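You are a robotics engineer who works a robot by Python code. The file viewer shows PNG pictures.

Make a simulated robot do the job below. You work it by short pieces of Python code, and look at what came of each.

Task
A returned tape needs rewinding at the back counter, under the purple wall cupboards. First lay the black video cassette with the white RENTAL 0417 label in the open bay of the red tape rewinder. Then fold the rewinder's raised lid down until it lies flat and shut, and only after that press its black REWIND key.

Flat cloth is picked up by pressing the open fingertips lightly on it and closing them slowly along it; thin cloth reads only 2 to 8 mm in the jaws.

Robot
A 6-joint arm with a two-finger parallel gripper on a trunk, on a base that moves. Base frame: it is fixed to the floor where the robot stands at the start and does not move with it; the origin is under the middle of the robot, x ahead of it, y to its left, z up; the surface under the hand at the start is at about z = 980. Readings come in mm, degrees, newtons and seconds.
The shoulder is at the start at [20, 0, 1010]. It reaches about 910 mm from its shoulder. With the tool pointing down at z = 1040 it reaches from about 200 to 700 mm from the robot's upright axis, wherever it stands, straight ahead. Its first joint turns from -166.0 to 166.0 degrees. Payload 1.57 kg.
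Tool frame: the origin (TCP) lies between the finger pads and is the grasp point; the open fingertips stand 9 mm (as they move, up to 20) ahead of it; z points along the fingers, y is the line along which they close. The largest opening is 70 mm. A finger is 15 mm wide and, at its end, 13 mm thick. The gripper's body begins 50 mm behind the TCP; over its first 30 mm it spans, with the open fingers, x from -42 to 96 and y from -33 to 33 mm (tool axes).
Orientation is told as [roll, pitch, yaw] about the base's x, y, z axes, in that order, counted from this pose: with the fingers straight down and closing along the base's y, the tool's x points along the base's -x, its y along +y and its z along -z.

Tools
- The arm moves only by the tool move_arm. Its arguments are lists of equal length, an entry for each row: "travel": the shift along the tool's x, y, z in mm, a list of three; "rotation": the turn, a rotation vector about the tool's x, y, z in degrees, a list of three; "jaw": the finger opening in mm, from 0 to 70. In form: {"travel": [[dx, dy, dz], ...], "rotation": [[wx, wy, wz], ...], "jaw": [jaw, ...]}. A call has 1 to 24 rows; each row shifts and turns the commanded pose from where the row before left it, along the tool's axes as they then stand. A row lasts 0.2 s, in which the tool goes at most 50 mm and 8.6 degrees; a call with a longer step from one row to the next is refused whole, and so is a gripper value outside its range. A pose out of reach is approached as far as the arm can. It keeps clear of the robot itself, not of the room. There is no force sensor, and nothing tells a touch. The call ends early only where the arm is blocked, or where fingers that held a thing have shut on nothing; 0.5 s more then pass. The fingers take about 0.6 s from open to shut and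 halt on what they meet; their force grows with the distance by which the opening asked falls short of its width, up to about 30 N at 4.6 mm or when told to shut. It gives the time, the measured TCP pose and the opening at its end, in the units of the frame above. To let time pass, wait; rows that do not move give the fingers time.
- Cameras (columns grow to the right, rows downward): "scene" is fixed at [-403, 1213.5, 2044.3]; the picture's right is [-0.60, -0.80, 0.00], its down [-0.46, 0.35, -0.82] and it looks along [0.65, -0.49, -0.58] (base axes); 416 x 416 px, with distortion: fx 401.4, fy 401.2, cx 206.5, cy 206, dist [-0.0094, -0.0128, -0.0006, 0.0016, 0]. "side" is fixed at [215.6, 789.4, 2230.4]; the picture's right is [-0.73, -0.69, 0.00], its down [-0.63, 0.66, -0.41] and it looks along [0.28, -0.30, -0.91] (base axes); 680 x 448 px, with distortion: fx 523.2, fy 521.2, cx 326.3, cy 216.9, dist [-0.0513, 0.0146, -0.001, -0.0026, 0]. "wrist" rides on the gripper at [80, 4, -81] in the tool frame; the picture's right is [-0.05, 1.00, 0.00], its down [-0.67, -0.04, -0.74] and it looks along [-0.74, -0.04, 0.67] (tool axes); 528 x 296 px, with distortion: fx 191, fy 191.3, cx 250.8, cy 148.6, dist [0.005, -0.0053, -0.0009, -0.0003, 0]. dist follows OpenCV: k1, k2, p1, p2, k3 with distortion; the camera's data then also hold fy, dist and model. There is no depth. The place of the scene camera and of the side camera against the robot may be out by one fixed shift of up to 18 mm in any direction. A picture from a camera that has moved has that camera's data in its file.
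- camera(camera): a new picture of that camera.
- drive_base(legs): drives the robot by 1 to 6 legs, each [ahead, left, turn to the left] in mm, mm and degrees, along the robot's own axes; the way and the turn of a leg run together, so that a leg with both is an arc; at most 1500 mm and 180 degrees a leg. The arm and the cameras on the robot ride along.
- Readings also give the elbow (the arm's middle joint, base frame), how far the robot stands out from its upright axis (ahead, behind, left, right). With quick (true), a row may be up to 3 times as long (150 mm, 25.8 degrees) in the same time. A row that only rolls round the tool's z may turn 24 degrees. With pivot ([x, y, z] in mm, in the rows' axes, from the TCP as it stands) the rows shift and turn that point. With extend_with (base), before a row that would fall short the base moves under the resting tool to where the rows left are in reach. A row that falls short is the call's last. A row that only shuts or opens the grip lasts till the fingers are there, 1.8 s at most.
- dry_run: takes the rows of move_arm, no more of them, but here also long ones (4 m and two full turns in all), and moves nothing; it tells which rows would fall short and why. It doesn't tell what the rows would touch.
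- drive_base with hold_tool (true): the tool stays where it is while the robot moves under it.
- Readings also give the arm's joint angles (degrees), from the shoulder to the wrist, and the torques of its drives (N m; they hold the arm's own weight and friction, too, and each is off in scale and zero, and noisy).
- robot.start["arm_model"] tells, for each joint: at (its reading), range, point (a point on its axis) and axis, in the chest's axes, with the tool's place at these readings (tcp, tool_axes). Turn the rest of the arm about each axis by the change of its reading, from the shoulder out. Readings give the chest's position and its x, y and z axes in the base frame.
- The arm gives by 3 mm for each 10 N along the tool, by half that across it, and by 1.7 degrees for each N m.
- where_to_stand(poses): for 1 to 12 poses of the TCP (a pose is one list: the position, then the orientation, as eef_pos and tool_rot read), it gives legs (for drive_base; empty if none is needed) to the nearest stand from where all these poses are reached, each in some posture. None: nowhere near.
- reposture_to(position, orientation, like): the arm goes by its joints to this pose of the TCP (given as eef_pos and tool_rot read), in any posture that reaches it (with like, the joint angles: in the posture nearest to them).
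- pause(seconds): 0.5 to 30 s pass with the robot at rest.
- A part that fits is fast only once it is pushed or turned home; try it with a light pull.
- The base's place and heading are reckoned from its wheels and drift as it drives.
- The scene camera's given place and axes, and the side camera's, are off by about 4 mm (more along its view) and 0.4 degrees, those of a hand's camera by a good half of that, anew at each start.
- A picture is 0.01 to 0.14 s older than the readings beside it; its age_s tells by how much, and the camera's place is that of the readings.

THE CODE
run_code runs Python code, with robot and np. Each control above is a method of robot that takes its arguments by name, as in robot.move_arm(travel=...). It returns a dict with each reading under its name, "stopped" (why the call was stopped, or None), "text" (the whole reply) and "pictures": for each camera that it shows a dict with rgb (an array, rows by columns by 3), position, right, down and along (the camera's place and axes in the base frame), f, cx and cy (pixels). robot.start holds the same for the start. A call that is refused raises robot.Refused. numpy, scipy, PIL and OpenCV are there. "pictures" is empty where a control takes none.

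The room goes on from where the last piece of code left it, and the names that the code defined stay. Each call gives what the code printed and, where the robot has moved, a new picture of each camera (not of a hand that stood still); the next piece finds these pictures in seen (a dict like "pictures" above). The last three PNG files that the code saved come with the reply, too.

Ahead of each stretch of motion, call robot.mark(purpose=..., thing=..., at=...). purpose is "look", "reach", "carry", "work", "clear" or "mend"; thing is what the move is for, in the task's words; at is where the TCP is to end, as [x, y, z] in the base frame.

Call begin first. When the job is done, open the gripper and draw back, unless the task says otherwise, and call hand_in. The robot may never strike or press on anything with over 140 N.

Request:
begin()

```text
The code runs in /workdir/runs/start0.
t: 0.0
eef_pos: [381.5, 115.5, 997.9]
tool_rot: [-0.1, 0.1, -0.1]
gripper_width: 69.7
joint angles: [-17.6, 4.5, 0.0, 121.1, 0.0, 54.5, 17.6]
joint torques: [0.28, -11.2, -0.2, -7.93, 0.02, 0.08, -0.16]
elbow: [82.6, 19.2, 1366.5]
robot x, y, heading: [-1.1, -0.3, -0.0]
stands out: [437.0, 369.0, 333.0, 332.0]
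chest position: [0.8, 1.9, 1008.5]
chest axes: [[1.0, 0.0, -0.0008], [0.0, 1.0, -0.001], [0.0008, 0.001, 1.0]]
at 0 s; pictures: scene, wrist, side
```

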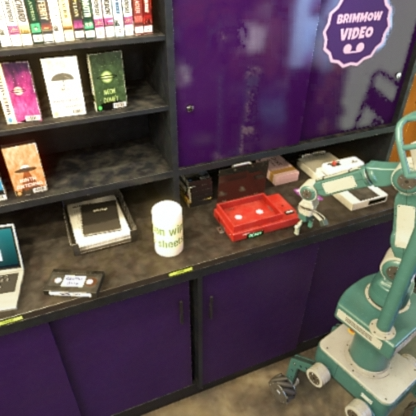

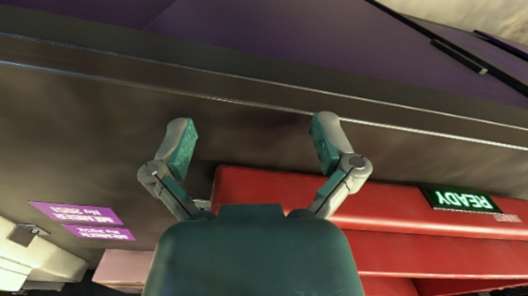

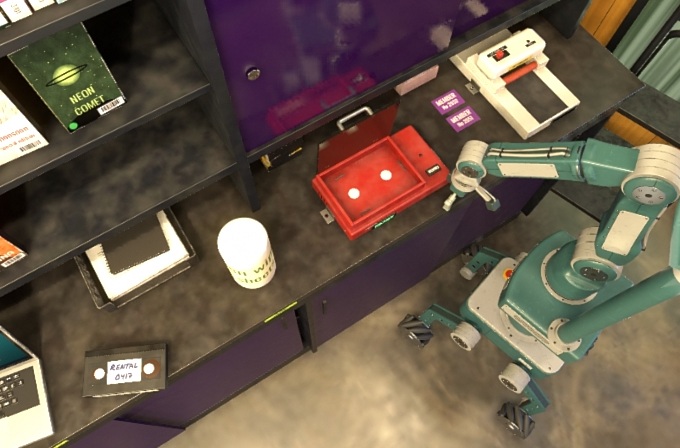

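```python
import numpy as np, cv2
from PIL import Image
s=robot.start
for k,v in s.items():
    if k!='pictures': print(k, v)
for k,p in s['pictures'].items():
    print(k,{a:(b if a!='rgb' else b.shape) for a,b in p.items()})
def crop(p,x0,y0,x1,y1,sc,name,grid=True):
    rgb=p['rgb'] if isinstance(p,dict) else p
    im=cv2.resize(np.ascontiguousarray(rgb[y0:y1,x0:x1]),None,fx=sc,fy=sc,interpolation=cv2.INTER_CUBIC)
    if grid:
        step=10 if sc>=4 else 20
        for x in range((x0//step+1)*step,x1,step):
            X=int((x-x0+0.5)*sc); cv2.line(im,(X,0),(X,6),(255,255,0),1)
            if x%(2*step)==0: cv2.putText(im,str(x),(X-10,18),0,0.35,(255,255,0),1)
        for y in range((y0//step+1)*step,y1,step):
            Y=int((y-y0+0.5)*sc); cv2.line(im,(0,Y),(6,Y),(255,255,0),1)
            if y%(2*step)==0: cv2.putText(im,str(y),(8,Y+4),0,0.35,(255,255,0),1)
    Image.fromarray(im).save(name)
P=s['pictures']
crop(P['side'],290,80,480,260,5,'a.png')
crop(P['side'],60,320,200,420,7,'b.png')
crop(P['scene'],190,140,340,260,6,'c.png')
```

```text
stopped None
text t: 0.0
eef_pos: [381.5, 115.5, 997.9]
tool_rot: [-0.1, 0.1, -0.1]
gripper_width: 69.7
joint angles: [-17.6, 4.5, 0.0, 121.1, 0.0, 54.5, 17.6]
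joint torques: [0.28, -11.2, -0.2, -7.93, 0.02, 0.08, -0.16]
elbow: [82.6, 19.2, 1366.5]
robot x, y, heading: [-1.1, -0.3, -0.0]
stands out: [437.0, 369.0, 333.0, 332.0]
chest position: [0.8, 1.9, 1008.5]
chest axes: [[1.0, 0.0, -0.0008], [0.0, 1.0, -0.001], [0.0008, 0.001, 1.0]]
t 0.0
eef_pos [381.5, 115.5, 997.9]
tool_rot [-0.1, 0.1, -0.1]
gripper_width 69.7
joint angles [-17.6, 4.5, 0.0, 121.1, 0.0, 54.5, 17.6]
joint torques [0.28, -11.2, -0.2, -7.93, 0.02, 0.08, -0.16]
elbow [82.6, 19.2, 1366.5]
robot x, y, heading [-1.1, -0.3, -0.0]
stands out [437.0, 369.0, 333.0, 332.0]
chest position [0.8, 1.9, 1008.5]
chest axes [[1.0, 0.0, -0.0008], [0.0, 1.0, -0.001], [0.0008, 0.001, 1.0]]
arm_model {'at': [-17.6, 4.48, 0.0, 121.12, 0.0, 54.47, 17.59], 'range': [[-164.0, 164.0], [-84.0, 118.0], [0.0, 0.0], [2.0, 147.0], [-164.0, 164.0], [-115.0, 115.0], [-172.0, 172.0]], 'point': [[19.3, -0.9, -166.4], [19.2, -1.0, 1.1], [27.2, 1.4, 109.4], [82.0, 18.6, 359.3], [191.9, 53.5, 323.6], [380.6, 113.5, 182.2], [380.6, 113.5, 112.2]], 'axis': [[0.0008, 0.001, -1.0], [-0.3024, 0.9532, 0.0007], [0.0, 0.0, 0.0], [-0.3024, 0.9532, 0.0007], [0.7755, 0.2465, -0.5813], [-0.3024, 0.9532, 0.0008], [-0.0005, 0.0007, -1.0]], 'slides': [False, False, False, False, False, False, False], 'tcp': [380.5, 113.6, -8.9], 'tool_axes': [[-1.0, -0.0002, 0.0005], [-0.0002, 1.0, 0.0007], [-0.0005, 0.0007, -1.0]]}
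scene {'position': array([-403. , 1213.5, 2044.3]), 'right': array([-0.6005, -0.7997,  0.    ]), 'down': array([-0.4611,  0.3462, -0.817 ]), 'along': array([ 0.6533, -0.4906, -0.5766]), 'f': 401.4, 'cx': 206.5, 'cy': 206.0, 'fy': 401.2, 'dist': array([-0.0094, -0.0128, -0.0006,  0.0016,  0.    ]), 'model': 'radial', 'age_s': 0.036, 'rgb': (416, 416, 3)}
wrist {'position': array([ 300.7,  119.2, 1078.5]), 'right': array([ 0.0544,  0.9985, -0.0019]), 'down': array([ 0.6679, -0.0349,  0.7434]), 'along': array([ 0.7422, -0.0417, -0.6688]), 'f': 191.0, 'cx': 250.8, 'cy': 148.6, 'fy': 191.3, 'dist': array([ 0.005 , -0.0053, -0.0009, -0.0003,  0.    ]), 'model': 'radial', 'age_s': 0.026, 'rgb': (296, 528, 3)}
side {'position': array([ 215.6,  789.4, 2230.4]), 'right': array([-0.7271, -0.6865,  0.    ]), 'down': array([-0.6263,  0.6634, -0.4095]), 'along': array([ 0.2811, -0.2977, -0.9123]), 'f': 523.2, 'cx': 326.3, 'cy': 216.9, 'fy': 521.2, 'dist': array([-0.0513,  0.0146, -0.001 , -0.0026,  0.    ]), 'model': 'radial', 'age_s': 0.05, 'rgb': (448, 680, 3)}
at 0 s; pictures: a.png, b.png, c.png
```

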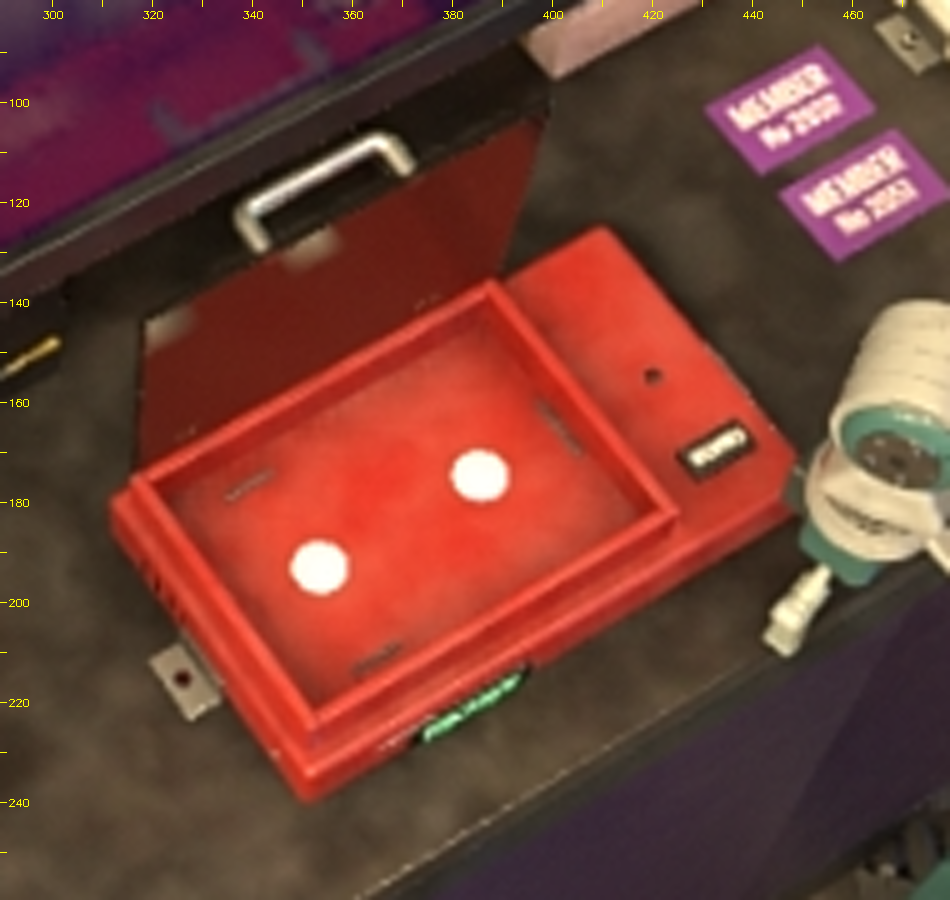

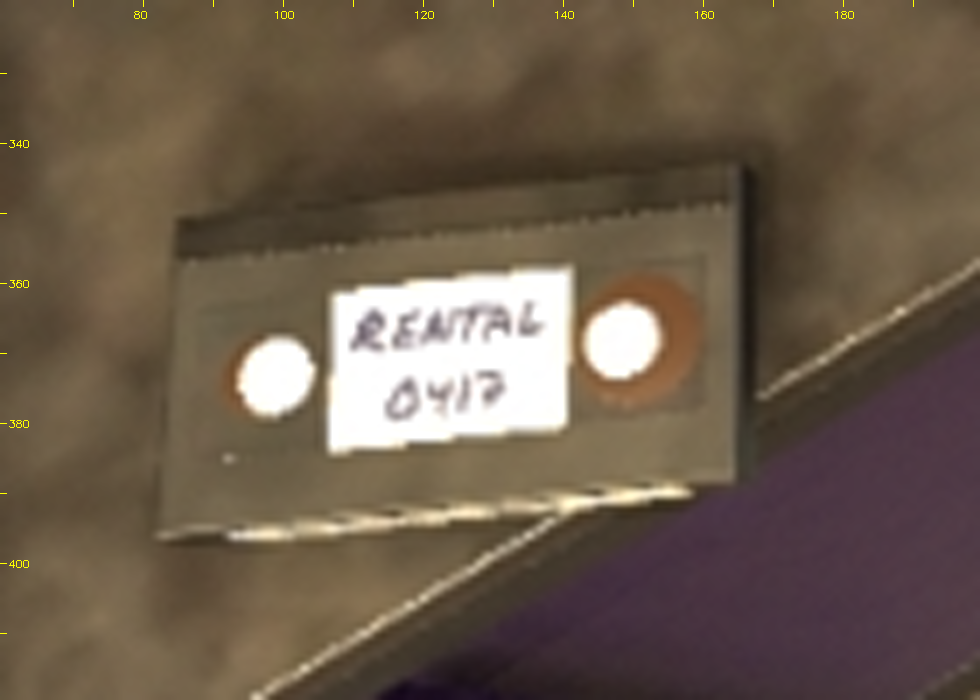

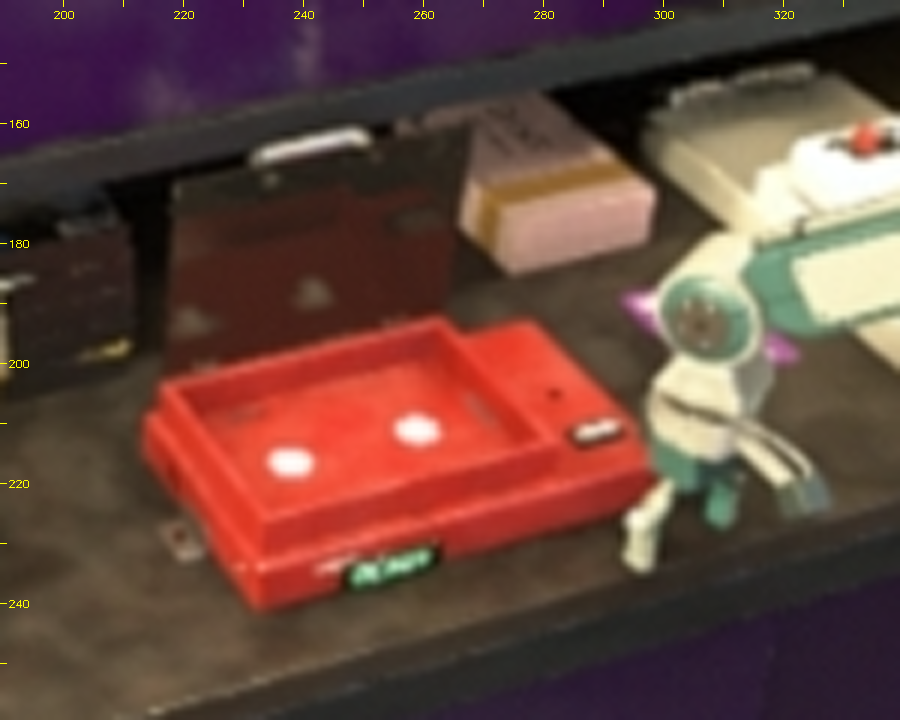

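```python
def K(p): return np.array([[p['f'],0,p['cx']],[0,p.get('fy',p['f']),p['cy']],[0,0,1.]])
def Rm(p): return np.array([p['right'],p['down'],p['along']])
def ray(p,u,v):
    xy=cv2.undistortPoints(np.array([[[u,v]]],float),K(p),np.array(p['dist'],float))[0,0]
    d=Rm(p).T@np.array([xy[0],xy[1],1]); return np.array(p['position'],float),d/np.linalg.norm(d)
def onz(p,u,v,z):
    o,d=ray(p,u,v); return o+d*(z-o[2])/d[2]
def proj(p,X):
    X=np.atleast_2d(np.array(X,float)); c=(X-p['position'])@Rm(p).T
    uv,_=cv2.projectPoints(c,np.zeros(3),np.zeros(3),K(p),np.array(p['dist'],float)); return uv[:,0]
def tri(*obs):
    A=np.zeros((3,3));b=np.zeros(3);rs=[]
    for p,u,v in obs:
        o,d=ray(p,u,v);M=np.eye(3)-np.outer(d,d);A+=M;b+=M@o;rs.append((o,M))
    X=np.linalg.solve(A,b); return X,[round(float(np.linalg.norm(M@(X-o))),1) for o,M in rs]
np.set_printoptions(precision=1,suppress=True)
S=P['side'];C=P['scene'];W0=P['wrist']
def sa(X,Y): return (S,290+X/5-.5,80+Y/5-.5)
def ca(X,Y): return (C,190+X/6-.5,140+Y/6-.5)
pts={'spL':(sa(319,567),ca(291,462)),'spR':(sa(480,475),ca(417,430)),'key':(sa(717,447),ca(596,431)),'led':(sa(653,376),ca(555,393)),
'rimFL':(sa(314,728),ca(264,525)),'rimBL':(sa(135,480),ca(160,385)),'rimBR':(sa(493,279),ca(443,317)),'rimFR':(sa(678,513),ca(556,443)),
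'bodyBR':(sa(606,226),ca(533,320)),'bodyFL':(sa(305,780),ca(254,570)),'footFL':(sa(305,802),ca(258,611)),'screw':(sa(183,679),ca(181,540)),
'hL':(sa(243,211),ca(257,157)),'hR':(sa(381,141),ca(365,135)),'lidL':(sa(143,320),ca(174,183)),'lidR':(sa(548,112),ca(474,125))}
for k,o in pts.items(): print(k,*tri(*o))
crop(C,35,255,125,320,10,'a.png')
crop(W0,0,0,528,296,2,'b.png')
crop(S,0,0,680,448,2,'c.png')
```

```text
spL [ 573.9  315.2 1060. ] [2.6, 2.6]
spR [ 549.8  220.  1059.7] [3.0, 3.0]
key [ 470.8  125.7 1063.7] [2.8, 2.8]
led [ 521.5  114.4 1062.6] [2.4, 2.4]
rimFL [ 512.2  390.2 1079.7] [4.0, 4.0]
rimBL [ 664.1  356.2 1091.1] [4.6, 4.6]
rimBR [ 610.5  142.4 1091.3] [2.1, 2.1]
rimFR [ 456.8  182.  1086.5] [3.3, 3.3]
bodyBR [ 598.6   58.7 1062. ] [2.3, 2.3]
bodyFL [ 503.1  405.1 1055.4] [4.0, 4.0]
footFL [ 503.7  400.7 1017.9] [3.0, 3.0]
screw [ 595.1  392.5 1015.2] [3.1, 3.1]
hL [ 662.1  281.  1246.8] [2.3, 2.3]
hR [ 640.3  207.8 1248.4] [0.6, 0.6]
lidL [ 649.6  360.5 1260.3] [3.5, 3.5]
lidR [ 592.2  151.3 1259. ] [1.1, 1.1]
at 0 s; pictures: a.png, b.png, c.png
```

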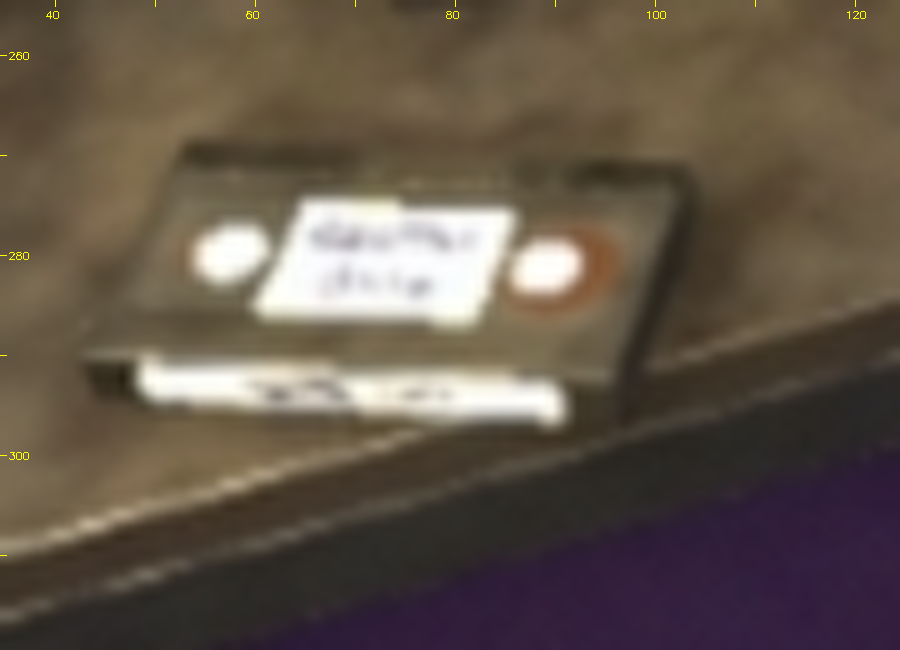

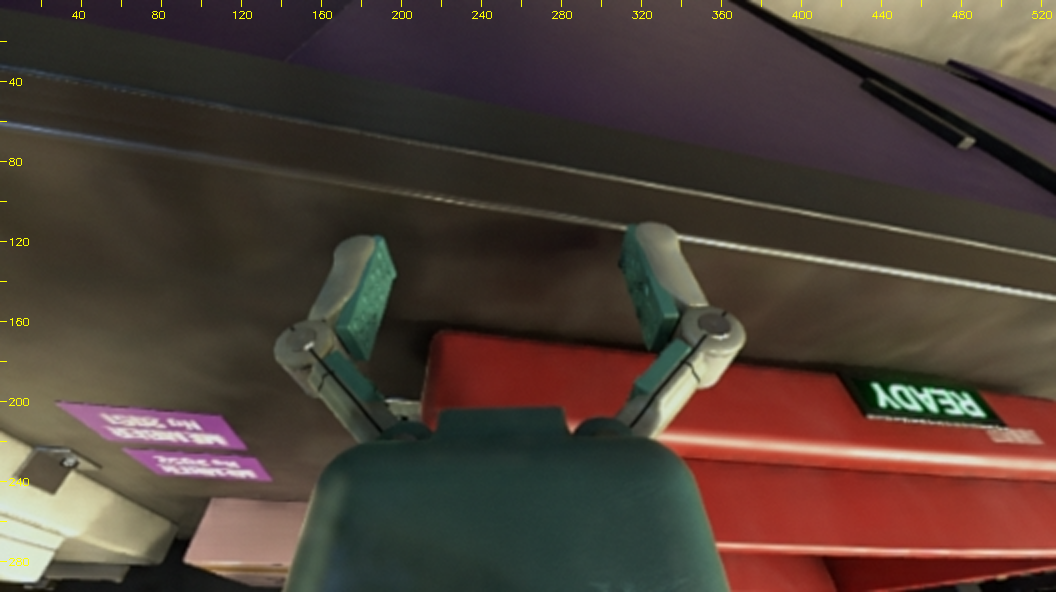

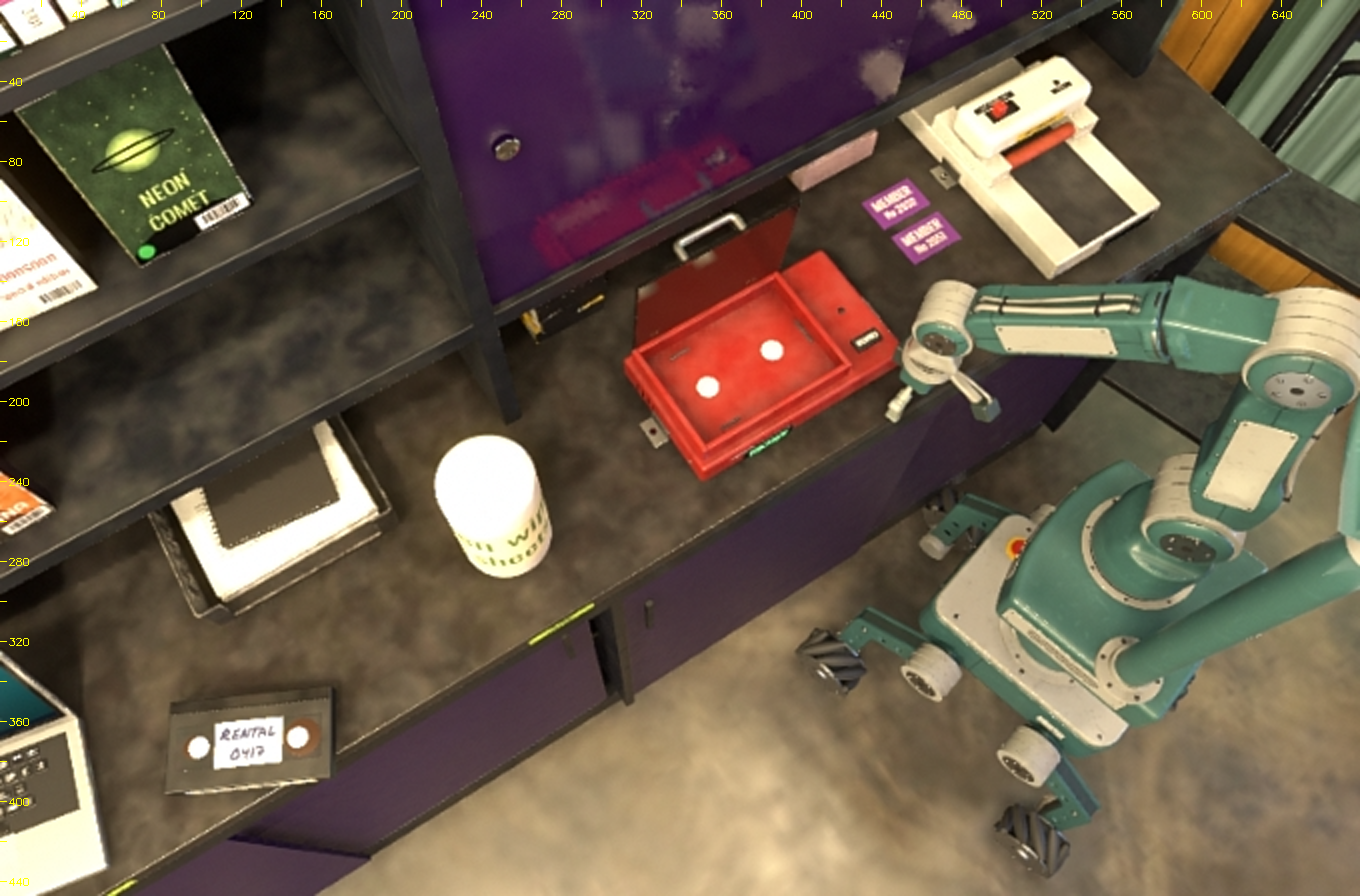

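```python
def sb(X,Y): return (S,60+X/7-.5,320+Y/7-.5)
def cb(X,Y): return (C,35+X/10-.5,255+Y/10-.5)
cas={'hubL':(sb(276,376),cb(230,253)),'hubR':(sb(623,340),cb(547,266)),'labTL':(sb(331,293),cb(303,198)),'labTR':(sb(573,266),cb(517,210)),'labBR':(sb(568,428),cb(475,325)),'labBL':(sb(328,453),cb(252,315)),
'TL':(sb(177,218),cb(184,143)),'TR':(sb(742,163),cb(688,163)),'BR':(sb(735,482),cb(617,380)),'BL':(sb(158,537),cb(82,355))}
for k,o in cas.items(): print(k,*tri(*o))
print('finger',tri(sa(780,648),ca(641,568)))
print('proj finger', proj(S,[381.5,157,989]),proj(C,[381.5,157,989]))
print('wrist cam', proj(S,W0['position']),proj(C,W0['position']))
print('elbow',proj(S,s['elbow']))
crop(S,420,120,540,230,8,'a.png')
crop(C,280,160,360,245,10,'b.png')
crop(W0,0,150,264,296,4,'c.png')
```

```text
hubL [ 691.7 1030.9 1034.7] [5.4, 5.4]
hubR [ 619.4  945.7 1036. ] [4.8, 4.8]
labTL [ 698.2 1001.6 1038.7] [5.2, 5.2]
labTR [ 649.5  942.7 1036.8] [5.7, 5.7]
labBR [ 611.9  975.8 1032.3] [4.8, 4.8]
labBL [ 661.6 1034.7 1031.8] [5.6, 5.6]
TL [ 757.2 1023.9 1032.1] [6.0, 6.0]
TR [ 636.2  884.  1035.7] [6.0, 6.0]
BR [ 559.8  948.5 1033.1] [3.6, 3.6]
BL [ 680.1 1087.9 1030.3] [5.0, 5.0]
finger (array([ 382.1,  170.3, 1020.7]), [1.5, 1.5])
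proj finger [[445.7 211.1]] [[298.1 238.9]]
wrist cam [[488.6 206.2]] [[323.5 228.1]]
elbow [[652.3 178.3]]
at 0 s; pictures: a.png, b.png, c.png
```

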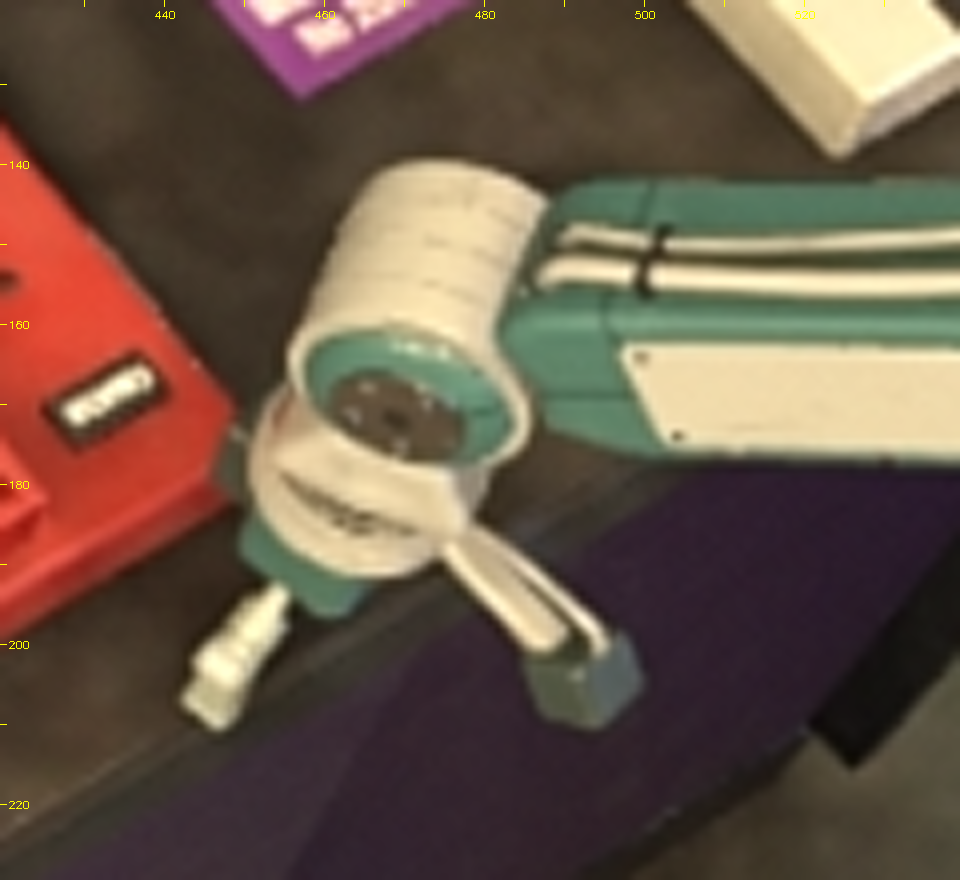

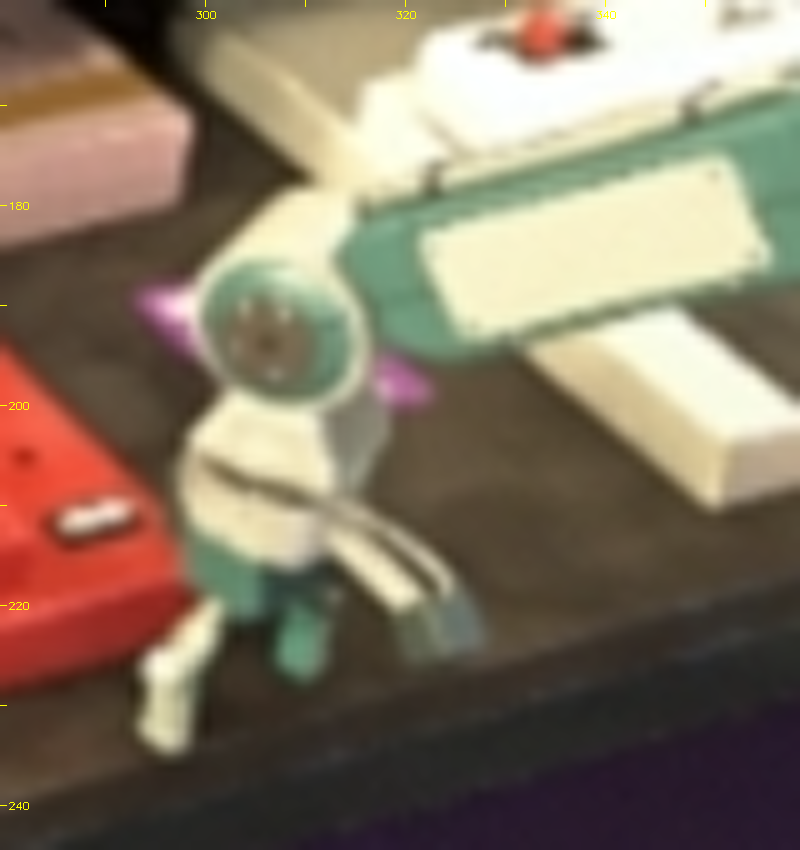

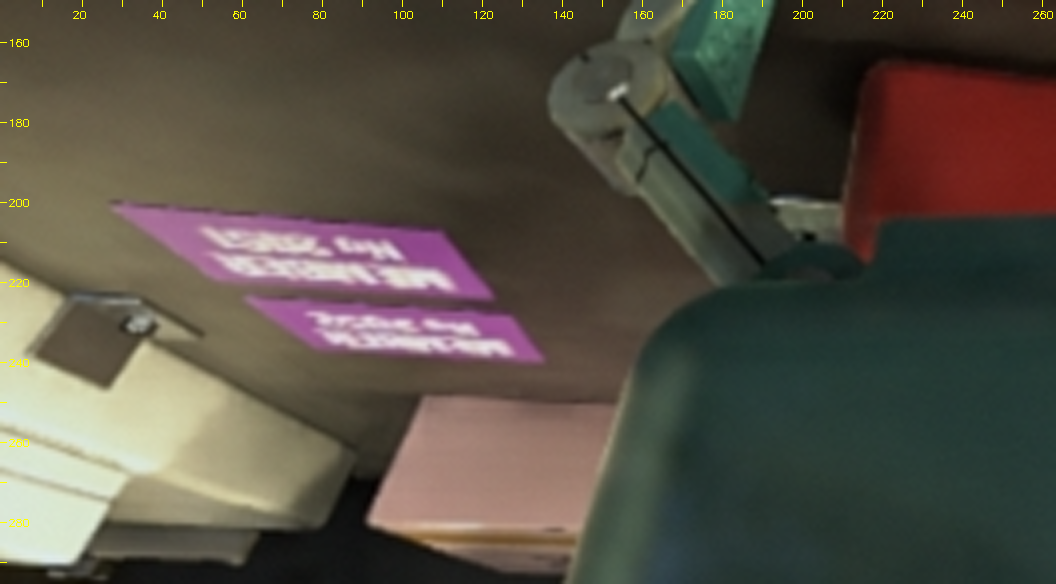

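```python
crop(W0,300,140,528,296,5,'a.png')
crop(S,380,40,600,150,5,'b.png')
crop(S,560,130,680,300,6,'c.png')
def wc(X,Y): return (W0,X/4-.5,150+Y/4-.5)
cards={'n_nr':(wc(109,202),sa(958,191)),'n_nl':(wc(441,231),sa(839,263)),'n_fl':(wc(496,302),sa(778,193)),'n_fr':(wc(216,281),sa(896,128)),
'f_nr':(wc(243,296),sa(877,107)),'f_nl':(wc(511,315),sa(762,176)),'f_fl':(wc(546,362),sa(704,108)),'f_fr':(wc(318,351),sa(819,45))}
for k,o in cards.items(): print(k,*tri(*o),onz(*o[0],980),onz(*o[1],980))
```

```text
n_nr [ 493.9 -158.5  973.8] [1.2, 1.2] [ 482.7 -140.5  980. ] [ 491.7 -154.8  980. ]
n_nl [513.5 -68.2 975.8] [1.9, 1.9] [504.1 -57.7 980. ] [511.8 -67.3 980. ]
n_fl [568.1 -81.  977.2] [2.0, 2.0] [559.4 -72.4 980. ] [566.7 -81.2 980. ]
n_fr [ 546.1 -167.4  976.5] [1.0, 1.0] [ 537.6 -156.2  980. ] [ 544.6 -165.7  980. ]
f_nr [ 563.6 -173.2  974.9] [0.8, 0.8] [ 550.6 -157.5  980. ] [ 561.8 -170.1  980. ]
f_nl [582.3 -83.8 976.9] [2.3, 2.3] [571.9 -73.9 980. ] [580.7 -84.2 980. ]
f_fl [636.6 -98.1 977.3] [2.3, 2.3] [625.2 -88.3 980. ] [635.2 -98.8 980. ]
f_fr [ 615.5 -182.6  977.9] [1.4, 1.4] [ 608.  -173.7  980. ] [ 614.2 -182.5  980. ]
at 0 s; pictures: a.png, b.png, c.png
```

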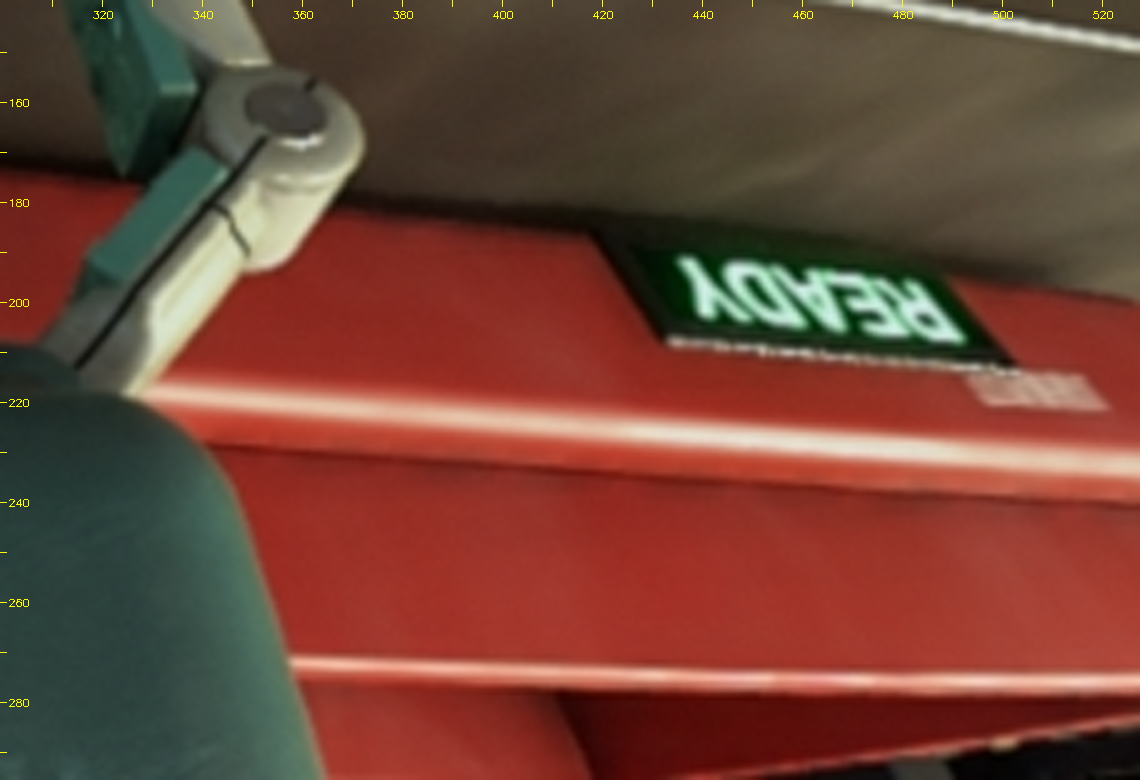

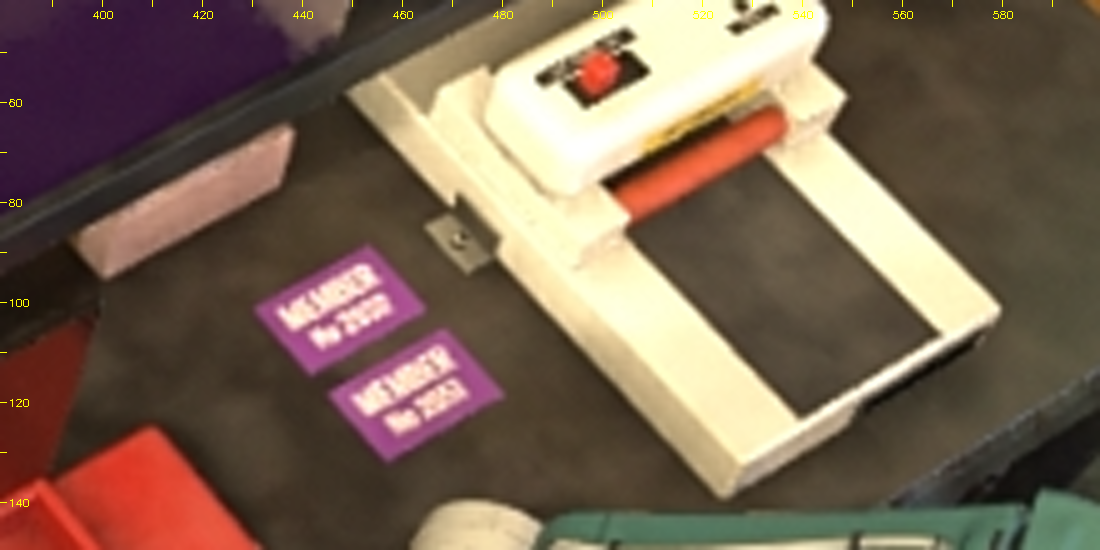

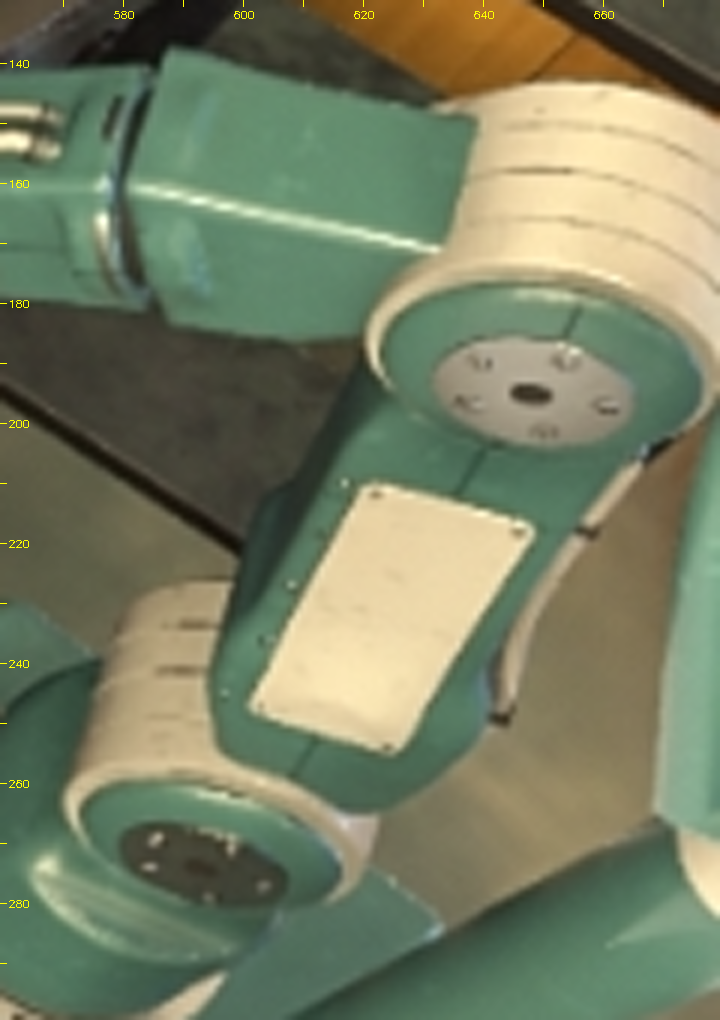

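```python
from scipy.optimize import least_squares
from scipy.spatial.transform import Rotation as Ro
def adj(p,d):
    q=dict(p);R=Ro.from_rotvec(np.radians(d[3:6])).as_matrix()
    q['position']=np.array(p['position'])+d[:3]
    for k in('right','down','along'): q[k]=R@np.array(p[k])
    return q
obs={}
def nm(p): return 'S' if p is S else 'C' if p is C else 'W'
for dct in(pts,cas,cards):
    for k,o in dct.items():
        if k in('lidL','lidR'): continue
        obs[k]=[(nm(p),u,v) for p,u,v in o]
obs['n_nr'][1]=('S',380+504/5-.5,40+395/5-.5)
obs['cap6']=[('S',420+396/8-.5,120+416/8-.5),('C',280+266/10-.5,160+342/10-.5)]
obs['cap4']=[('S',560+530/6-.5,130+393/6-.5)]
obs['cap2']=[('S',560+200/6-.5,130+866/6-.5)]
obs['tip']=[('S',420+212/8-.5,120+716/8-.5),('C',280+165/10-.5,160+742/10-.5)]
obs['cam']=[('S',420+583/8-.5,120+675/8-.5),('C',280+440/10-.5,160+622/10-.5)]
obs['lamfoot']=[('S',380+724/5-.5,40+499/5-.5),('C',280+717/10-.5,160+510/10-.5)]
obs['lambtn']=[('S',380+598/5-.5,40+70/5-.5),('C',280+541/10-.5,160+33/10-.5)]
obs['pinkL']=[('S',380+106/5-.5,40+280/5-.5),('C',190+511/6-.5,140+276/6-.5)]
obs['pinkR']=[('S',380+282/5-.5,40+186/5-.5),('C',280+186/10-.5,160+200/10-.5),('W',424/4-.5,150+396/4-.5)]
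obs['pinkRT']=[('S',380+295/5-.5,40+131/5-.5),('C',280+194/10-.5,160+122/10-.5),('W',367/4-.5,150+522/4-.5)]
names=list(obs);cams0={'S':S,'C':C,'W':W0}
chest=np.array(s['chest position']);am=s['arm_model'];CA=np.array(s['chest axes'])
jp=[chest+CA.T@np.array(q) for q in am['point']];ax=CA.T@np.array(am['axis'][1])
X0=[]
for k in names:
    if len(obs[k])>1: X0.append(tri(*[(cams0[c],u,v) for c,u,v in obs[k]])[0])
    else: X0.append(jp[3 if k=='cap4' else 1]+ax*55)
def res(x,ret=False):
    sh=x[:3];dS=x[3:9].copy();dC=x[9:15].copy();dW=x[15:21];zc=x[21]
    r=list(sh/9)+list(dS[:3]/4)+list(dS[3:]/.3)+list(dC[:3]/6)+list(dC[3:]/.3)+list(dW[:3]/2)+list(dW[3:]/.25)+[(zc-980)/4]
    dS[:3]+=sh;dC[:3]+=sh
    cm={'S':adj(S,dS),'C':adj(C,dC),'W':adj(W0,dW)}
    X=dict(zip(names,x[22:].reshape(-1,3)))
    for k in names:
        for c,u,v in obs[k]: r+=list((proj(cm[c],X[k])[0]-[u,v])/.5)
    for k in list(cards)+['footFL','lamfoot','pinkL','pinkR']: r.append((X[k][2]-zc-.3)/.7)
    for k in cas: r.append((X[k][2]-zc-25)/1.)
    r.append((X['screw'][2]-zc-3)/2)
    for k,j in(('cap6',5),('cap4',3),('cap2',1)):
        d=X[k]-jp[j]; r+=list((d-ax*(d@ax))/2.5); r.append((d@ax-55)/25)
    r+=list((X['tip']-[381.5,158,991])/3); r+=list((X['cam']-W0['position']+W0['along']*8)/8)
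    if ret: return cm,X,zc
    return np.array(r)
sol=least_squares(res,np.r_[np.zeros(21),978,np.ravel(X0)],loss='soft_l1')
print(sol.cost,np.round(sol.x[:22],2).tolist())
cm,X,zc=res(sol.x,True)
for k in names: print(k,X[k])
S1,C1,W1=cm['S'],cm['C'],cm['W']
```

```text
13.723724461790663 [-5.66, 0.11, -6.43, -0.34, -0.24, 0.26, 0.14, -0.06, 0.03, -1.41, 0.58, -3.33, 0.06, 0.42, -0.06, 1.07, -0.39, 0.41, -0.01, -0.01, -0.04, 979.93]
spL [ 576.1  304.4 1025.7]
spR [ 551.5  206.8 1025.1]
key [ 470.7  111.  1029.8]
led [ 522.9   99.  1027.6]
rimFL [ 512.2  381.1 1047.5]
rimBL [ 668.4  344.7 1056.1]
rimBR [ 614.6  126.8 1055.4]
rimFR [ 456.1  168.6 1053.7]
bodyBR [ 602.6   40.9 1025.1]
bodyFL [ 502.8  396.5 1023. ]
footFL [505.  390.8 980.3]
screw [596.6 384.3 982.5]
hL [ 667.8  267.9 1214.1]
hR [ 646.3  195.4 1216.3]
hubL [ 693.5 1033.8 1005. ]
hubR [ 620.6  947.4 1005.1]
labTL [ 702.  1004.5 1005.2]
labTR [ 651.4  944.1 1005.1]
labBR [ 611.4  977.9 1004.8]
labBL [ 661.6 1037.3 1004.8]
TL [ 758.6 1026.1 1004.7]
TR [ 637.2  884.  1005. ]
BR [ 559.1  950.7 1004.9]
BL [ 679.8 1091.3 1004.7]
n_nr [ 484.7 -142.4  980.1]
n_nl [505.6 -58.7 980.2]
n_fl [560.2 -72.9 980.4]
n_fr [ 538.3 -156.6  980.4]
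f_nr [ 554.4 -161.   979.8]
f_nl [574.  -75.3 980.1]
f_fl [628.  -90.1 980.1]
f_fr [ 607.5 -173.2  980.5]
cap6 [ 371.4  150.4 1189.6]
cap4 [  68.    67.7 1367.8]
cap2 [   1.5   58.  1009.7]
tip [379.5 158.8 990.7]
cam [ 291.8  120.5 1088.9]
lamfoot [ 352.8 -171.1  980.2]
lambtn [ 549.2 -261.6 1103.6]
pinkL [703.8 -45.4 980.2]
pinkR [ 672.3 -171.3  980.4]
pinkRT [ 672.6 -170.6 1029.3]
at 0 s; pictures: none, as the robot has not moved
```

```python
# edge lines
for nme,pp in(('inner',[(0,62),(220,99),(400,127),(527,148)]),('outer',[(0,34),(230,75.5),(400,106),(527,129)])):
    print(nme,[onz(W1,u,v,980) for u,v in pp])
for X_,Y_ in((760,397),(975,263),(255,695),(560,513)):
    print('side inner',onz(S1,*sb(X_,Y_)[1:],980))
for X_,Y_ in((0,546),(420,432),(880,307),(0,612),(560,460),(890,355)):
    print('scene',onz(C1,*cb(X_,Y_)[1:],980))
def ortho(p,o,eu,ev,ur,vr,sc,name=None,step=20):
    us=np.arange(ur[0],ur[1],1/sc);vs=np.arange(vr[1],vr[0],-1/sc)
    U,V=np.meshgrid(us,vs);Q=np.array(o,float)+U[...,None]*np.array(eu)+V[...,None]*np.array(ev)
    uv=proj(p,Q.reshape(-1,3)).reshape(U.shape+(2,)).astype(np.float32)
    uv[((Q-p['position'])@np.array(p['along']))<5]=-10
    im=cv2.remap(np.ascontiguousarray(p['rgb']),uv[...,0],uv[...,1],cv2.INTER_CUBIC)
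    ov=im.copy()
    for u in range(int(np.ceil(ur[0]/step))*step,int(ur[1]),step):
        x=int((u-ur[0])*sc);cv2.line(ov,(x,0),(x,im.shape[0]),(0,255,255),1)
    for v in range(int(np.ceil(vr[0]/step))*step,int(vr[1]),step):
        y=int((vr[1]-v)*sc);cv2.line(ov,(0,y),(im.shape[1],y),(0,255,255),1)
    im=cv2.addWeighted(im,.82,ov,.18,0)
    for u in range(int(np.ceil(ur[0]/step))*step,int(ur[1]),step):
        cv2.putText(im,str(u),(int((u-ur[0])*sc)+2,12),0,.35,(255,255,0),1)
    for v in range(int(np.ceil(vr[0]/step))*step,int(vr[1]),step):
        cv2.putText(im,str(v),(2,int((vr[1]-v)*sc)-2),0,.35,(255,255,0),1)
    if name: Image.fromarray(im).save(name)
    return im
d=X['spR']-X['spL'];print(np.degrees(np.arctan2(d[0],-d[1])))
a=np.radians(-14);ru=np.array([np.sin(a),-np.cos(a),0]);rv=np.array([np.cos(a),np.sin(a),0]);ez=np.array([0,0,1.])
B0=(X['spL']+X['spR'])/2;print(B0)
ortho(S1,[B0[0],B0[1],1054],ru,rv,(-140,220),(-120,140),3,'a.png')
ortho(S1,[B0[0],B0[1],1024],ru,rv,(-140,220),(-120,140),3,'b.png')
ortho(C1,[B0[0],B0[1],1054],ru,rv,(-140,220),(-120,140),3,'c.png');
```

```text
inner [array([337.8, -14. , 980. ]), array([366.2,  96.5, 980. ]), array([395. , 216.1, 980. ]), array([422.7, 328.2, 980. ])]
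outer [array([325.3,  -0.6, 980. ]), array([351.8, 104.5, 980. ]), array([377.2, 207. , 980. ]), array([401.7, 307.7, 980. ])]
side inner [581.5 931.3 980. ]
side inner [563.1 853.1 980. ]
side inner [ 627.1 1105.1  980. ]
side inner [ 600.4 1000.7  980. ]
scene [ 635.8 1139.2  980. ]
scene [ 599.7 1007.2  980. ]
scene [557.6 853.6 980. ]
scene [ 608.3 1148.1  980. ]
scene [559.4 973.7 980. ]
scene [535.2 861.3 980. ]
-14.127851758203498
[ 563.8  255.6 1025.4]
at 0 s; pictures: a.png, b.png, c.png
```

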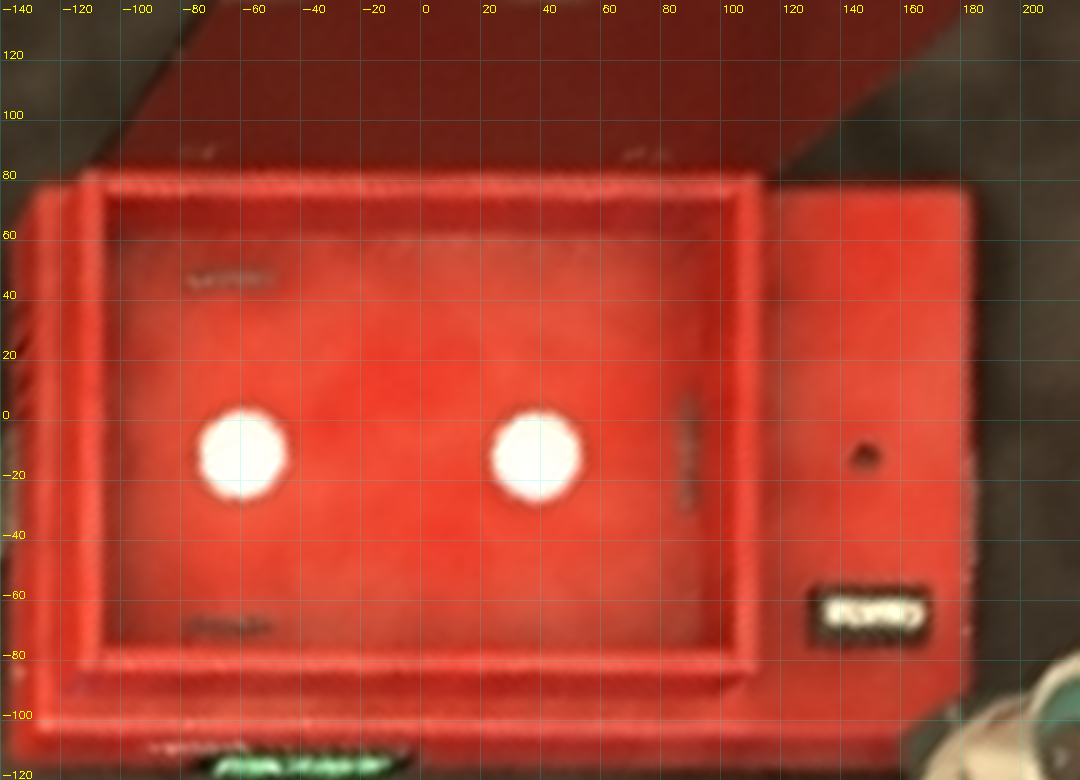

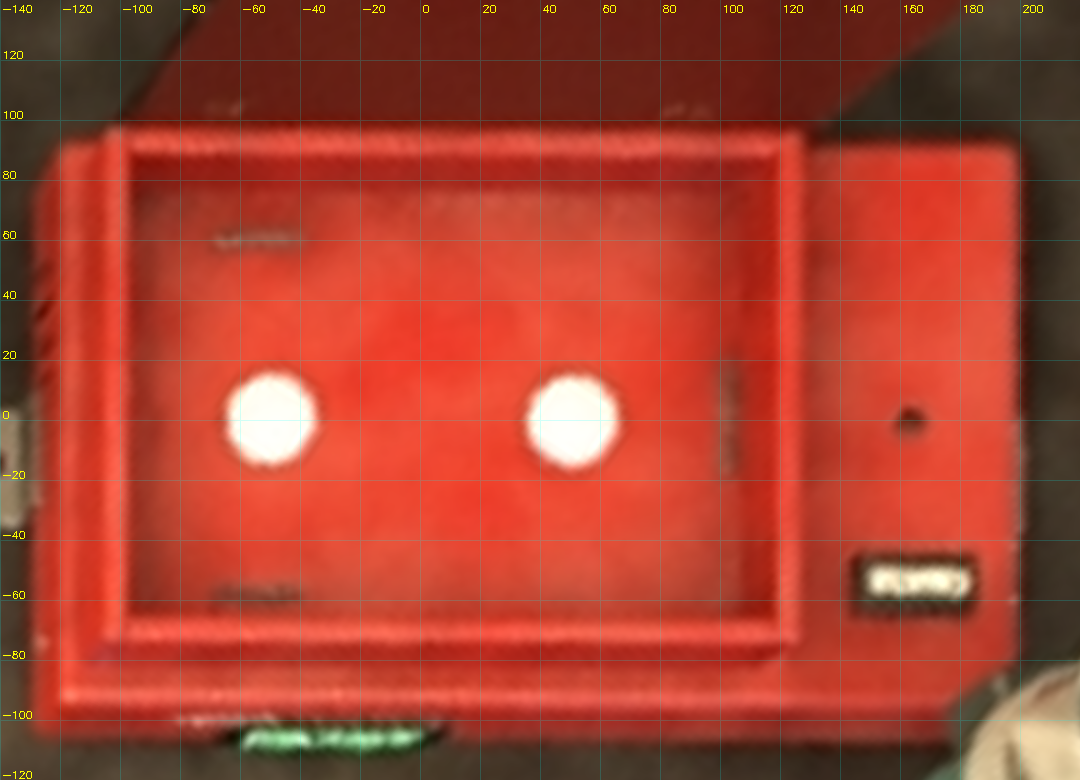

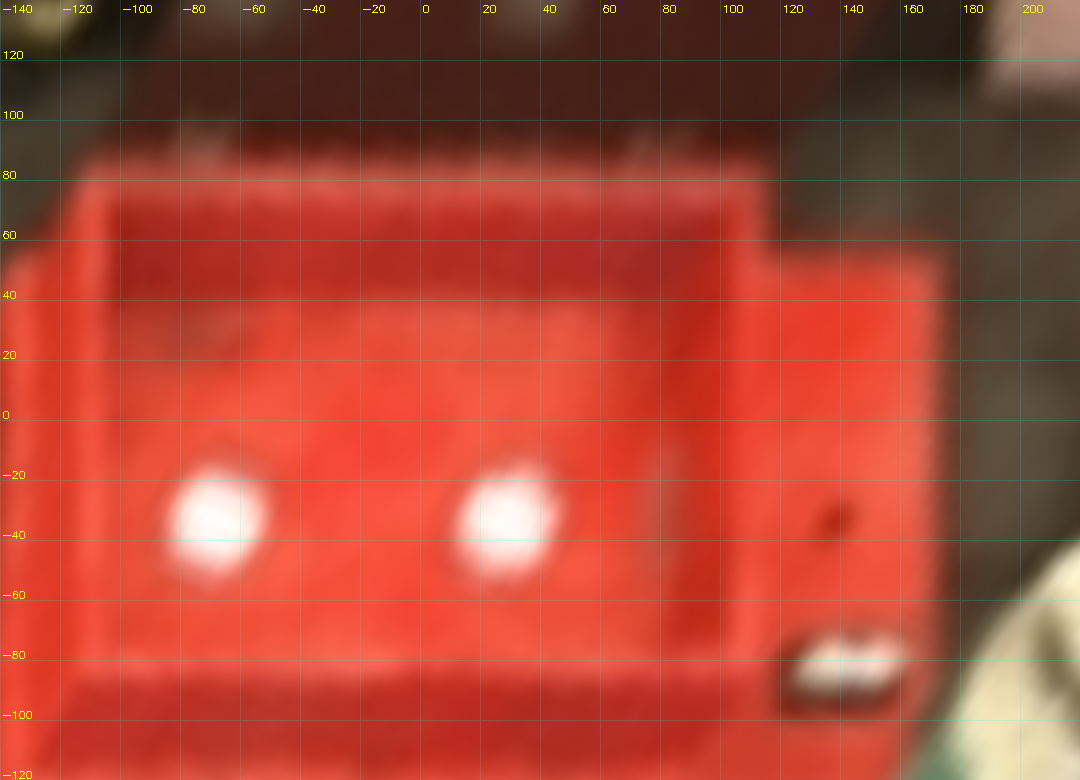

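```python
def gam(p,g=0.5): return (255*(p['rgb']/255.)**g).astype(np.uint8)
crop(gam(S),295,75,415,190,8,'a.png')
crop(gam(C),165,135,285,215,9,'b.png')
crop(gam(C,.6),0,100,416,416,3,'c.png')
a=np.radians(-14.4);ru=np.array([np.sin(a),-np.cos(a),0]);rv=np.array([np.cos(a),np.sin(a),0])
O=np.array([B0[0],B0[1],0.])
def toB(Xw): d=np.array(Xw)-O; return np.array([d@ru,d@rv,d[...,2]]).T
def frB(u,v,z): return O+u*ru+v*rv+z*ez
for k in('hL','hR','key','BR','BL','TL','TR'): print(k,toB(X[k]))
print('edge',toB([366.2,96.5,980]),toB([600.4,1000.7,980]), 'robot',toB([0,0,0]))
```

```text
hL [ -37.8   97.7 1214.1]
hR [  37.8   94.9 1216.3]
key [ 163.2  -54.2 1029.8]
BR [-672.1 -177.4 1004.9]
BL [-838.3  -95.4 1004.7]
TL [-794.8   -3.  1004.7]
TR [-626.9  -85.1 1005. ]
edge [ 203.2 -151.8  980. ] [-730.8 -149.8  980. ] robot [ 387.8 -482.5    0. ]
at 0 s; pictures: a.png, b.png, c.png
```

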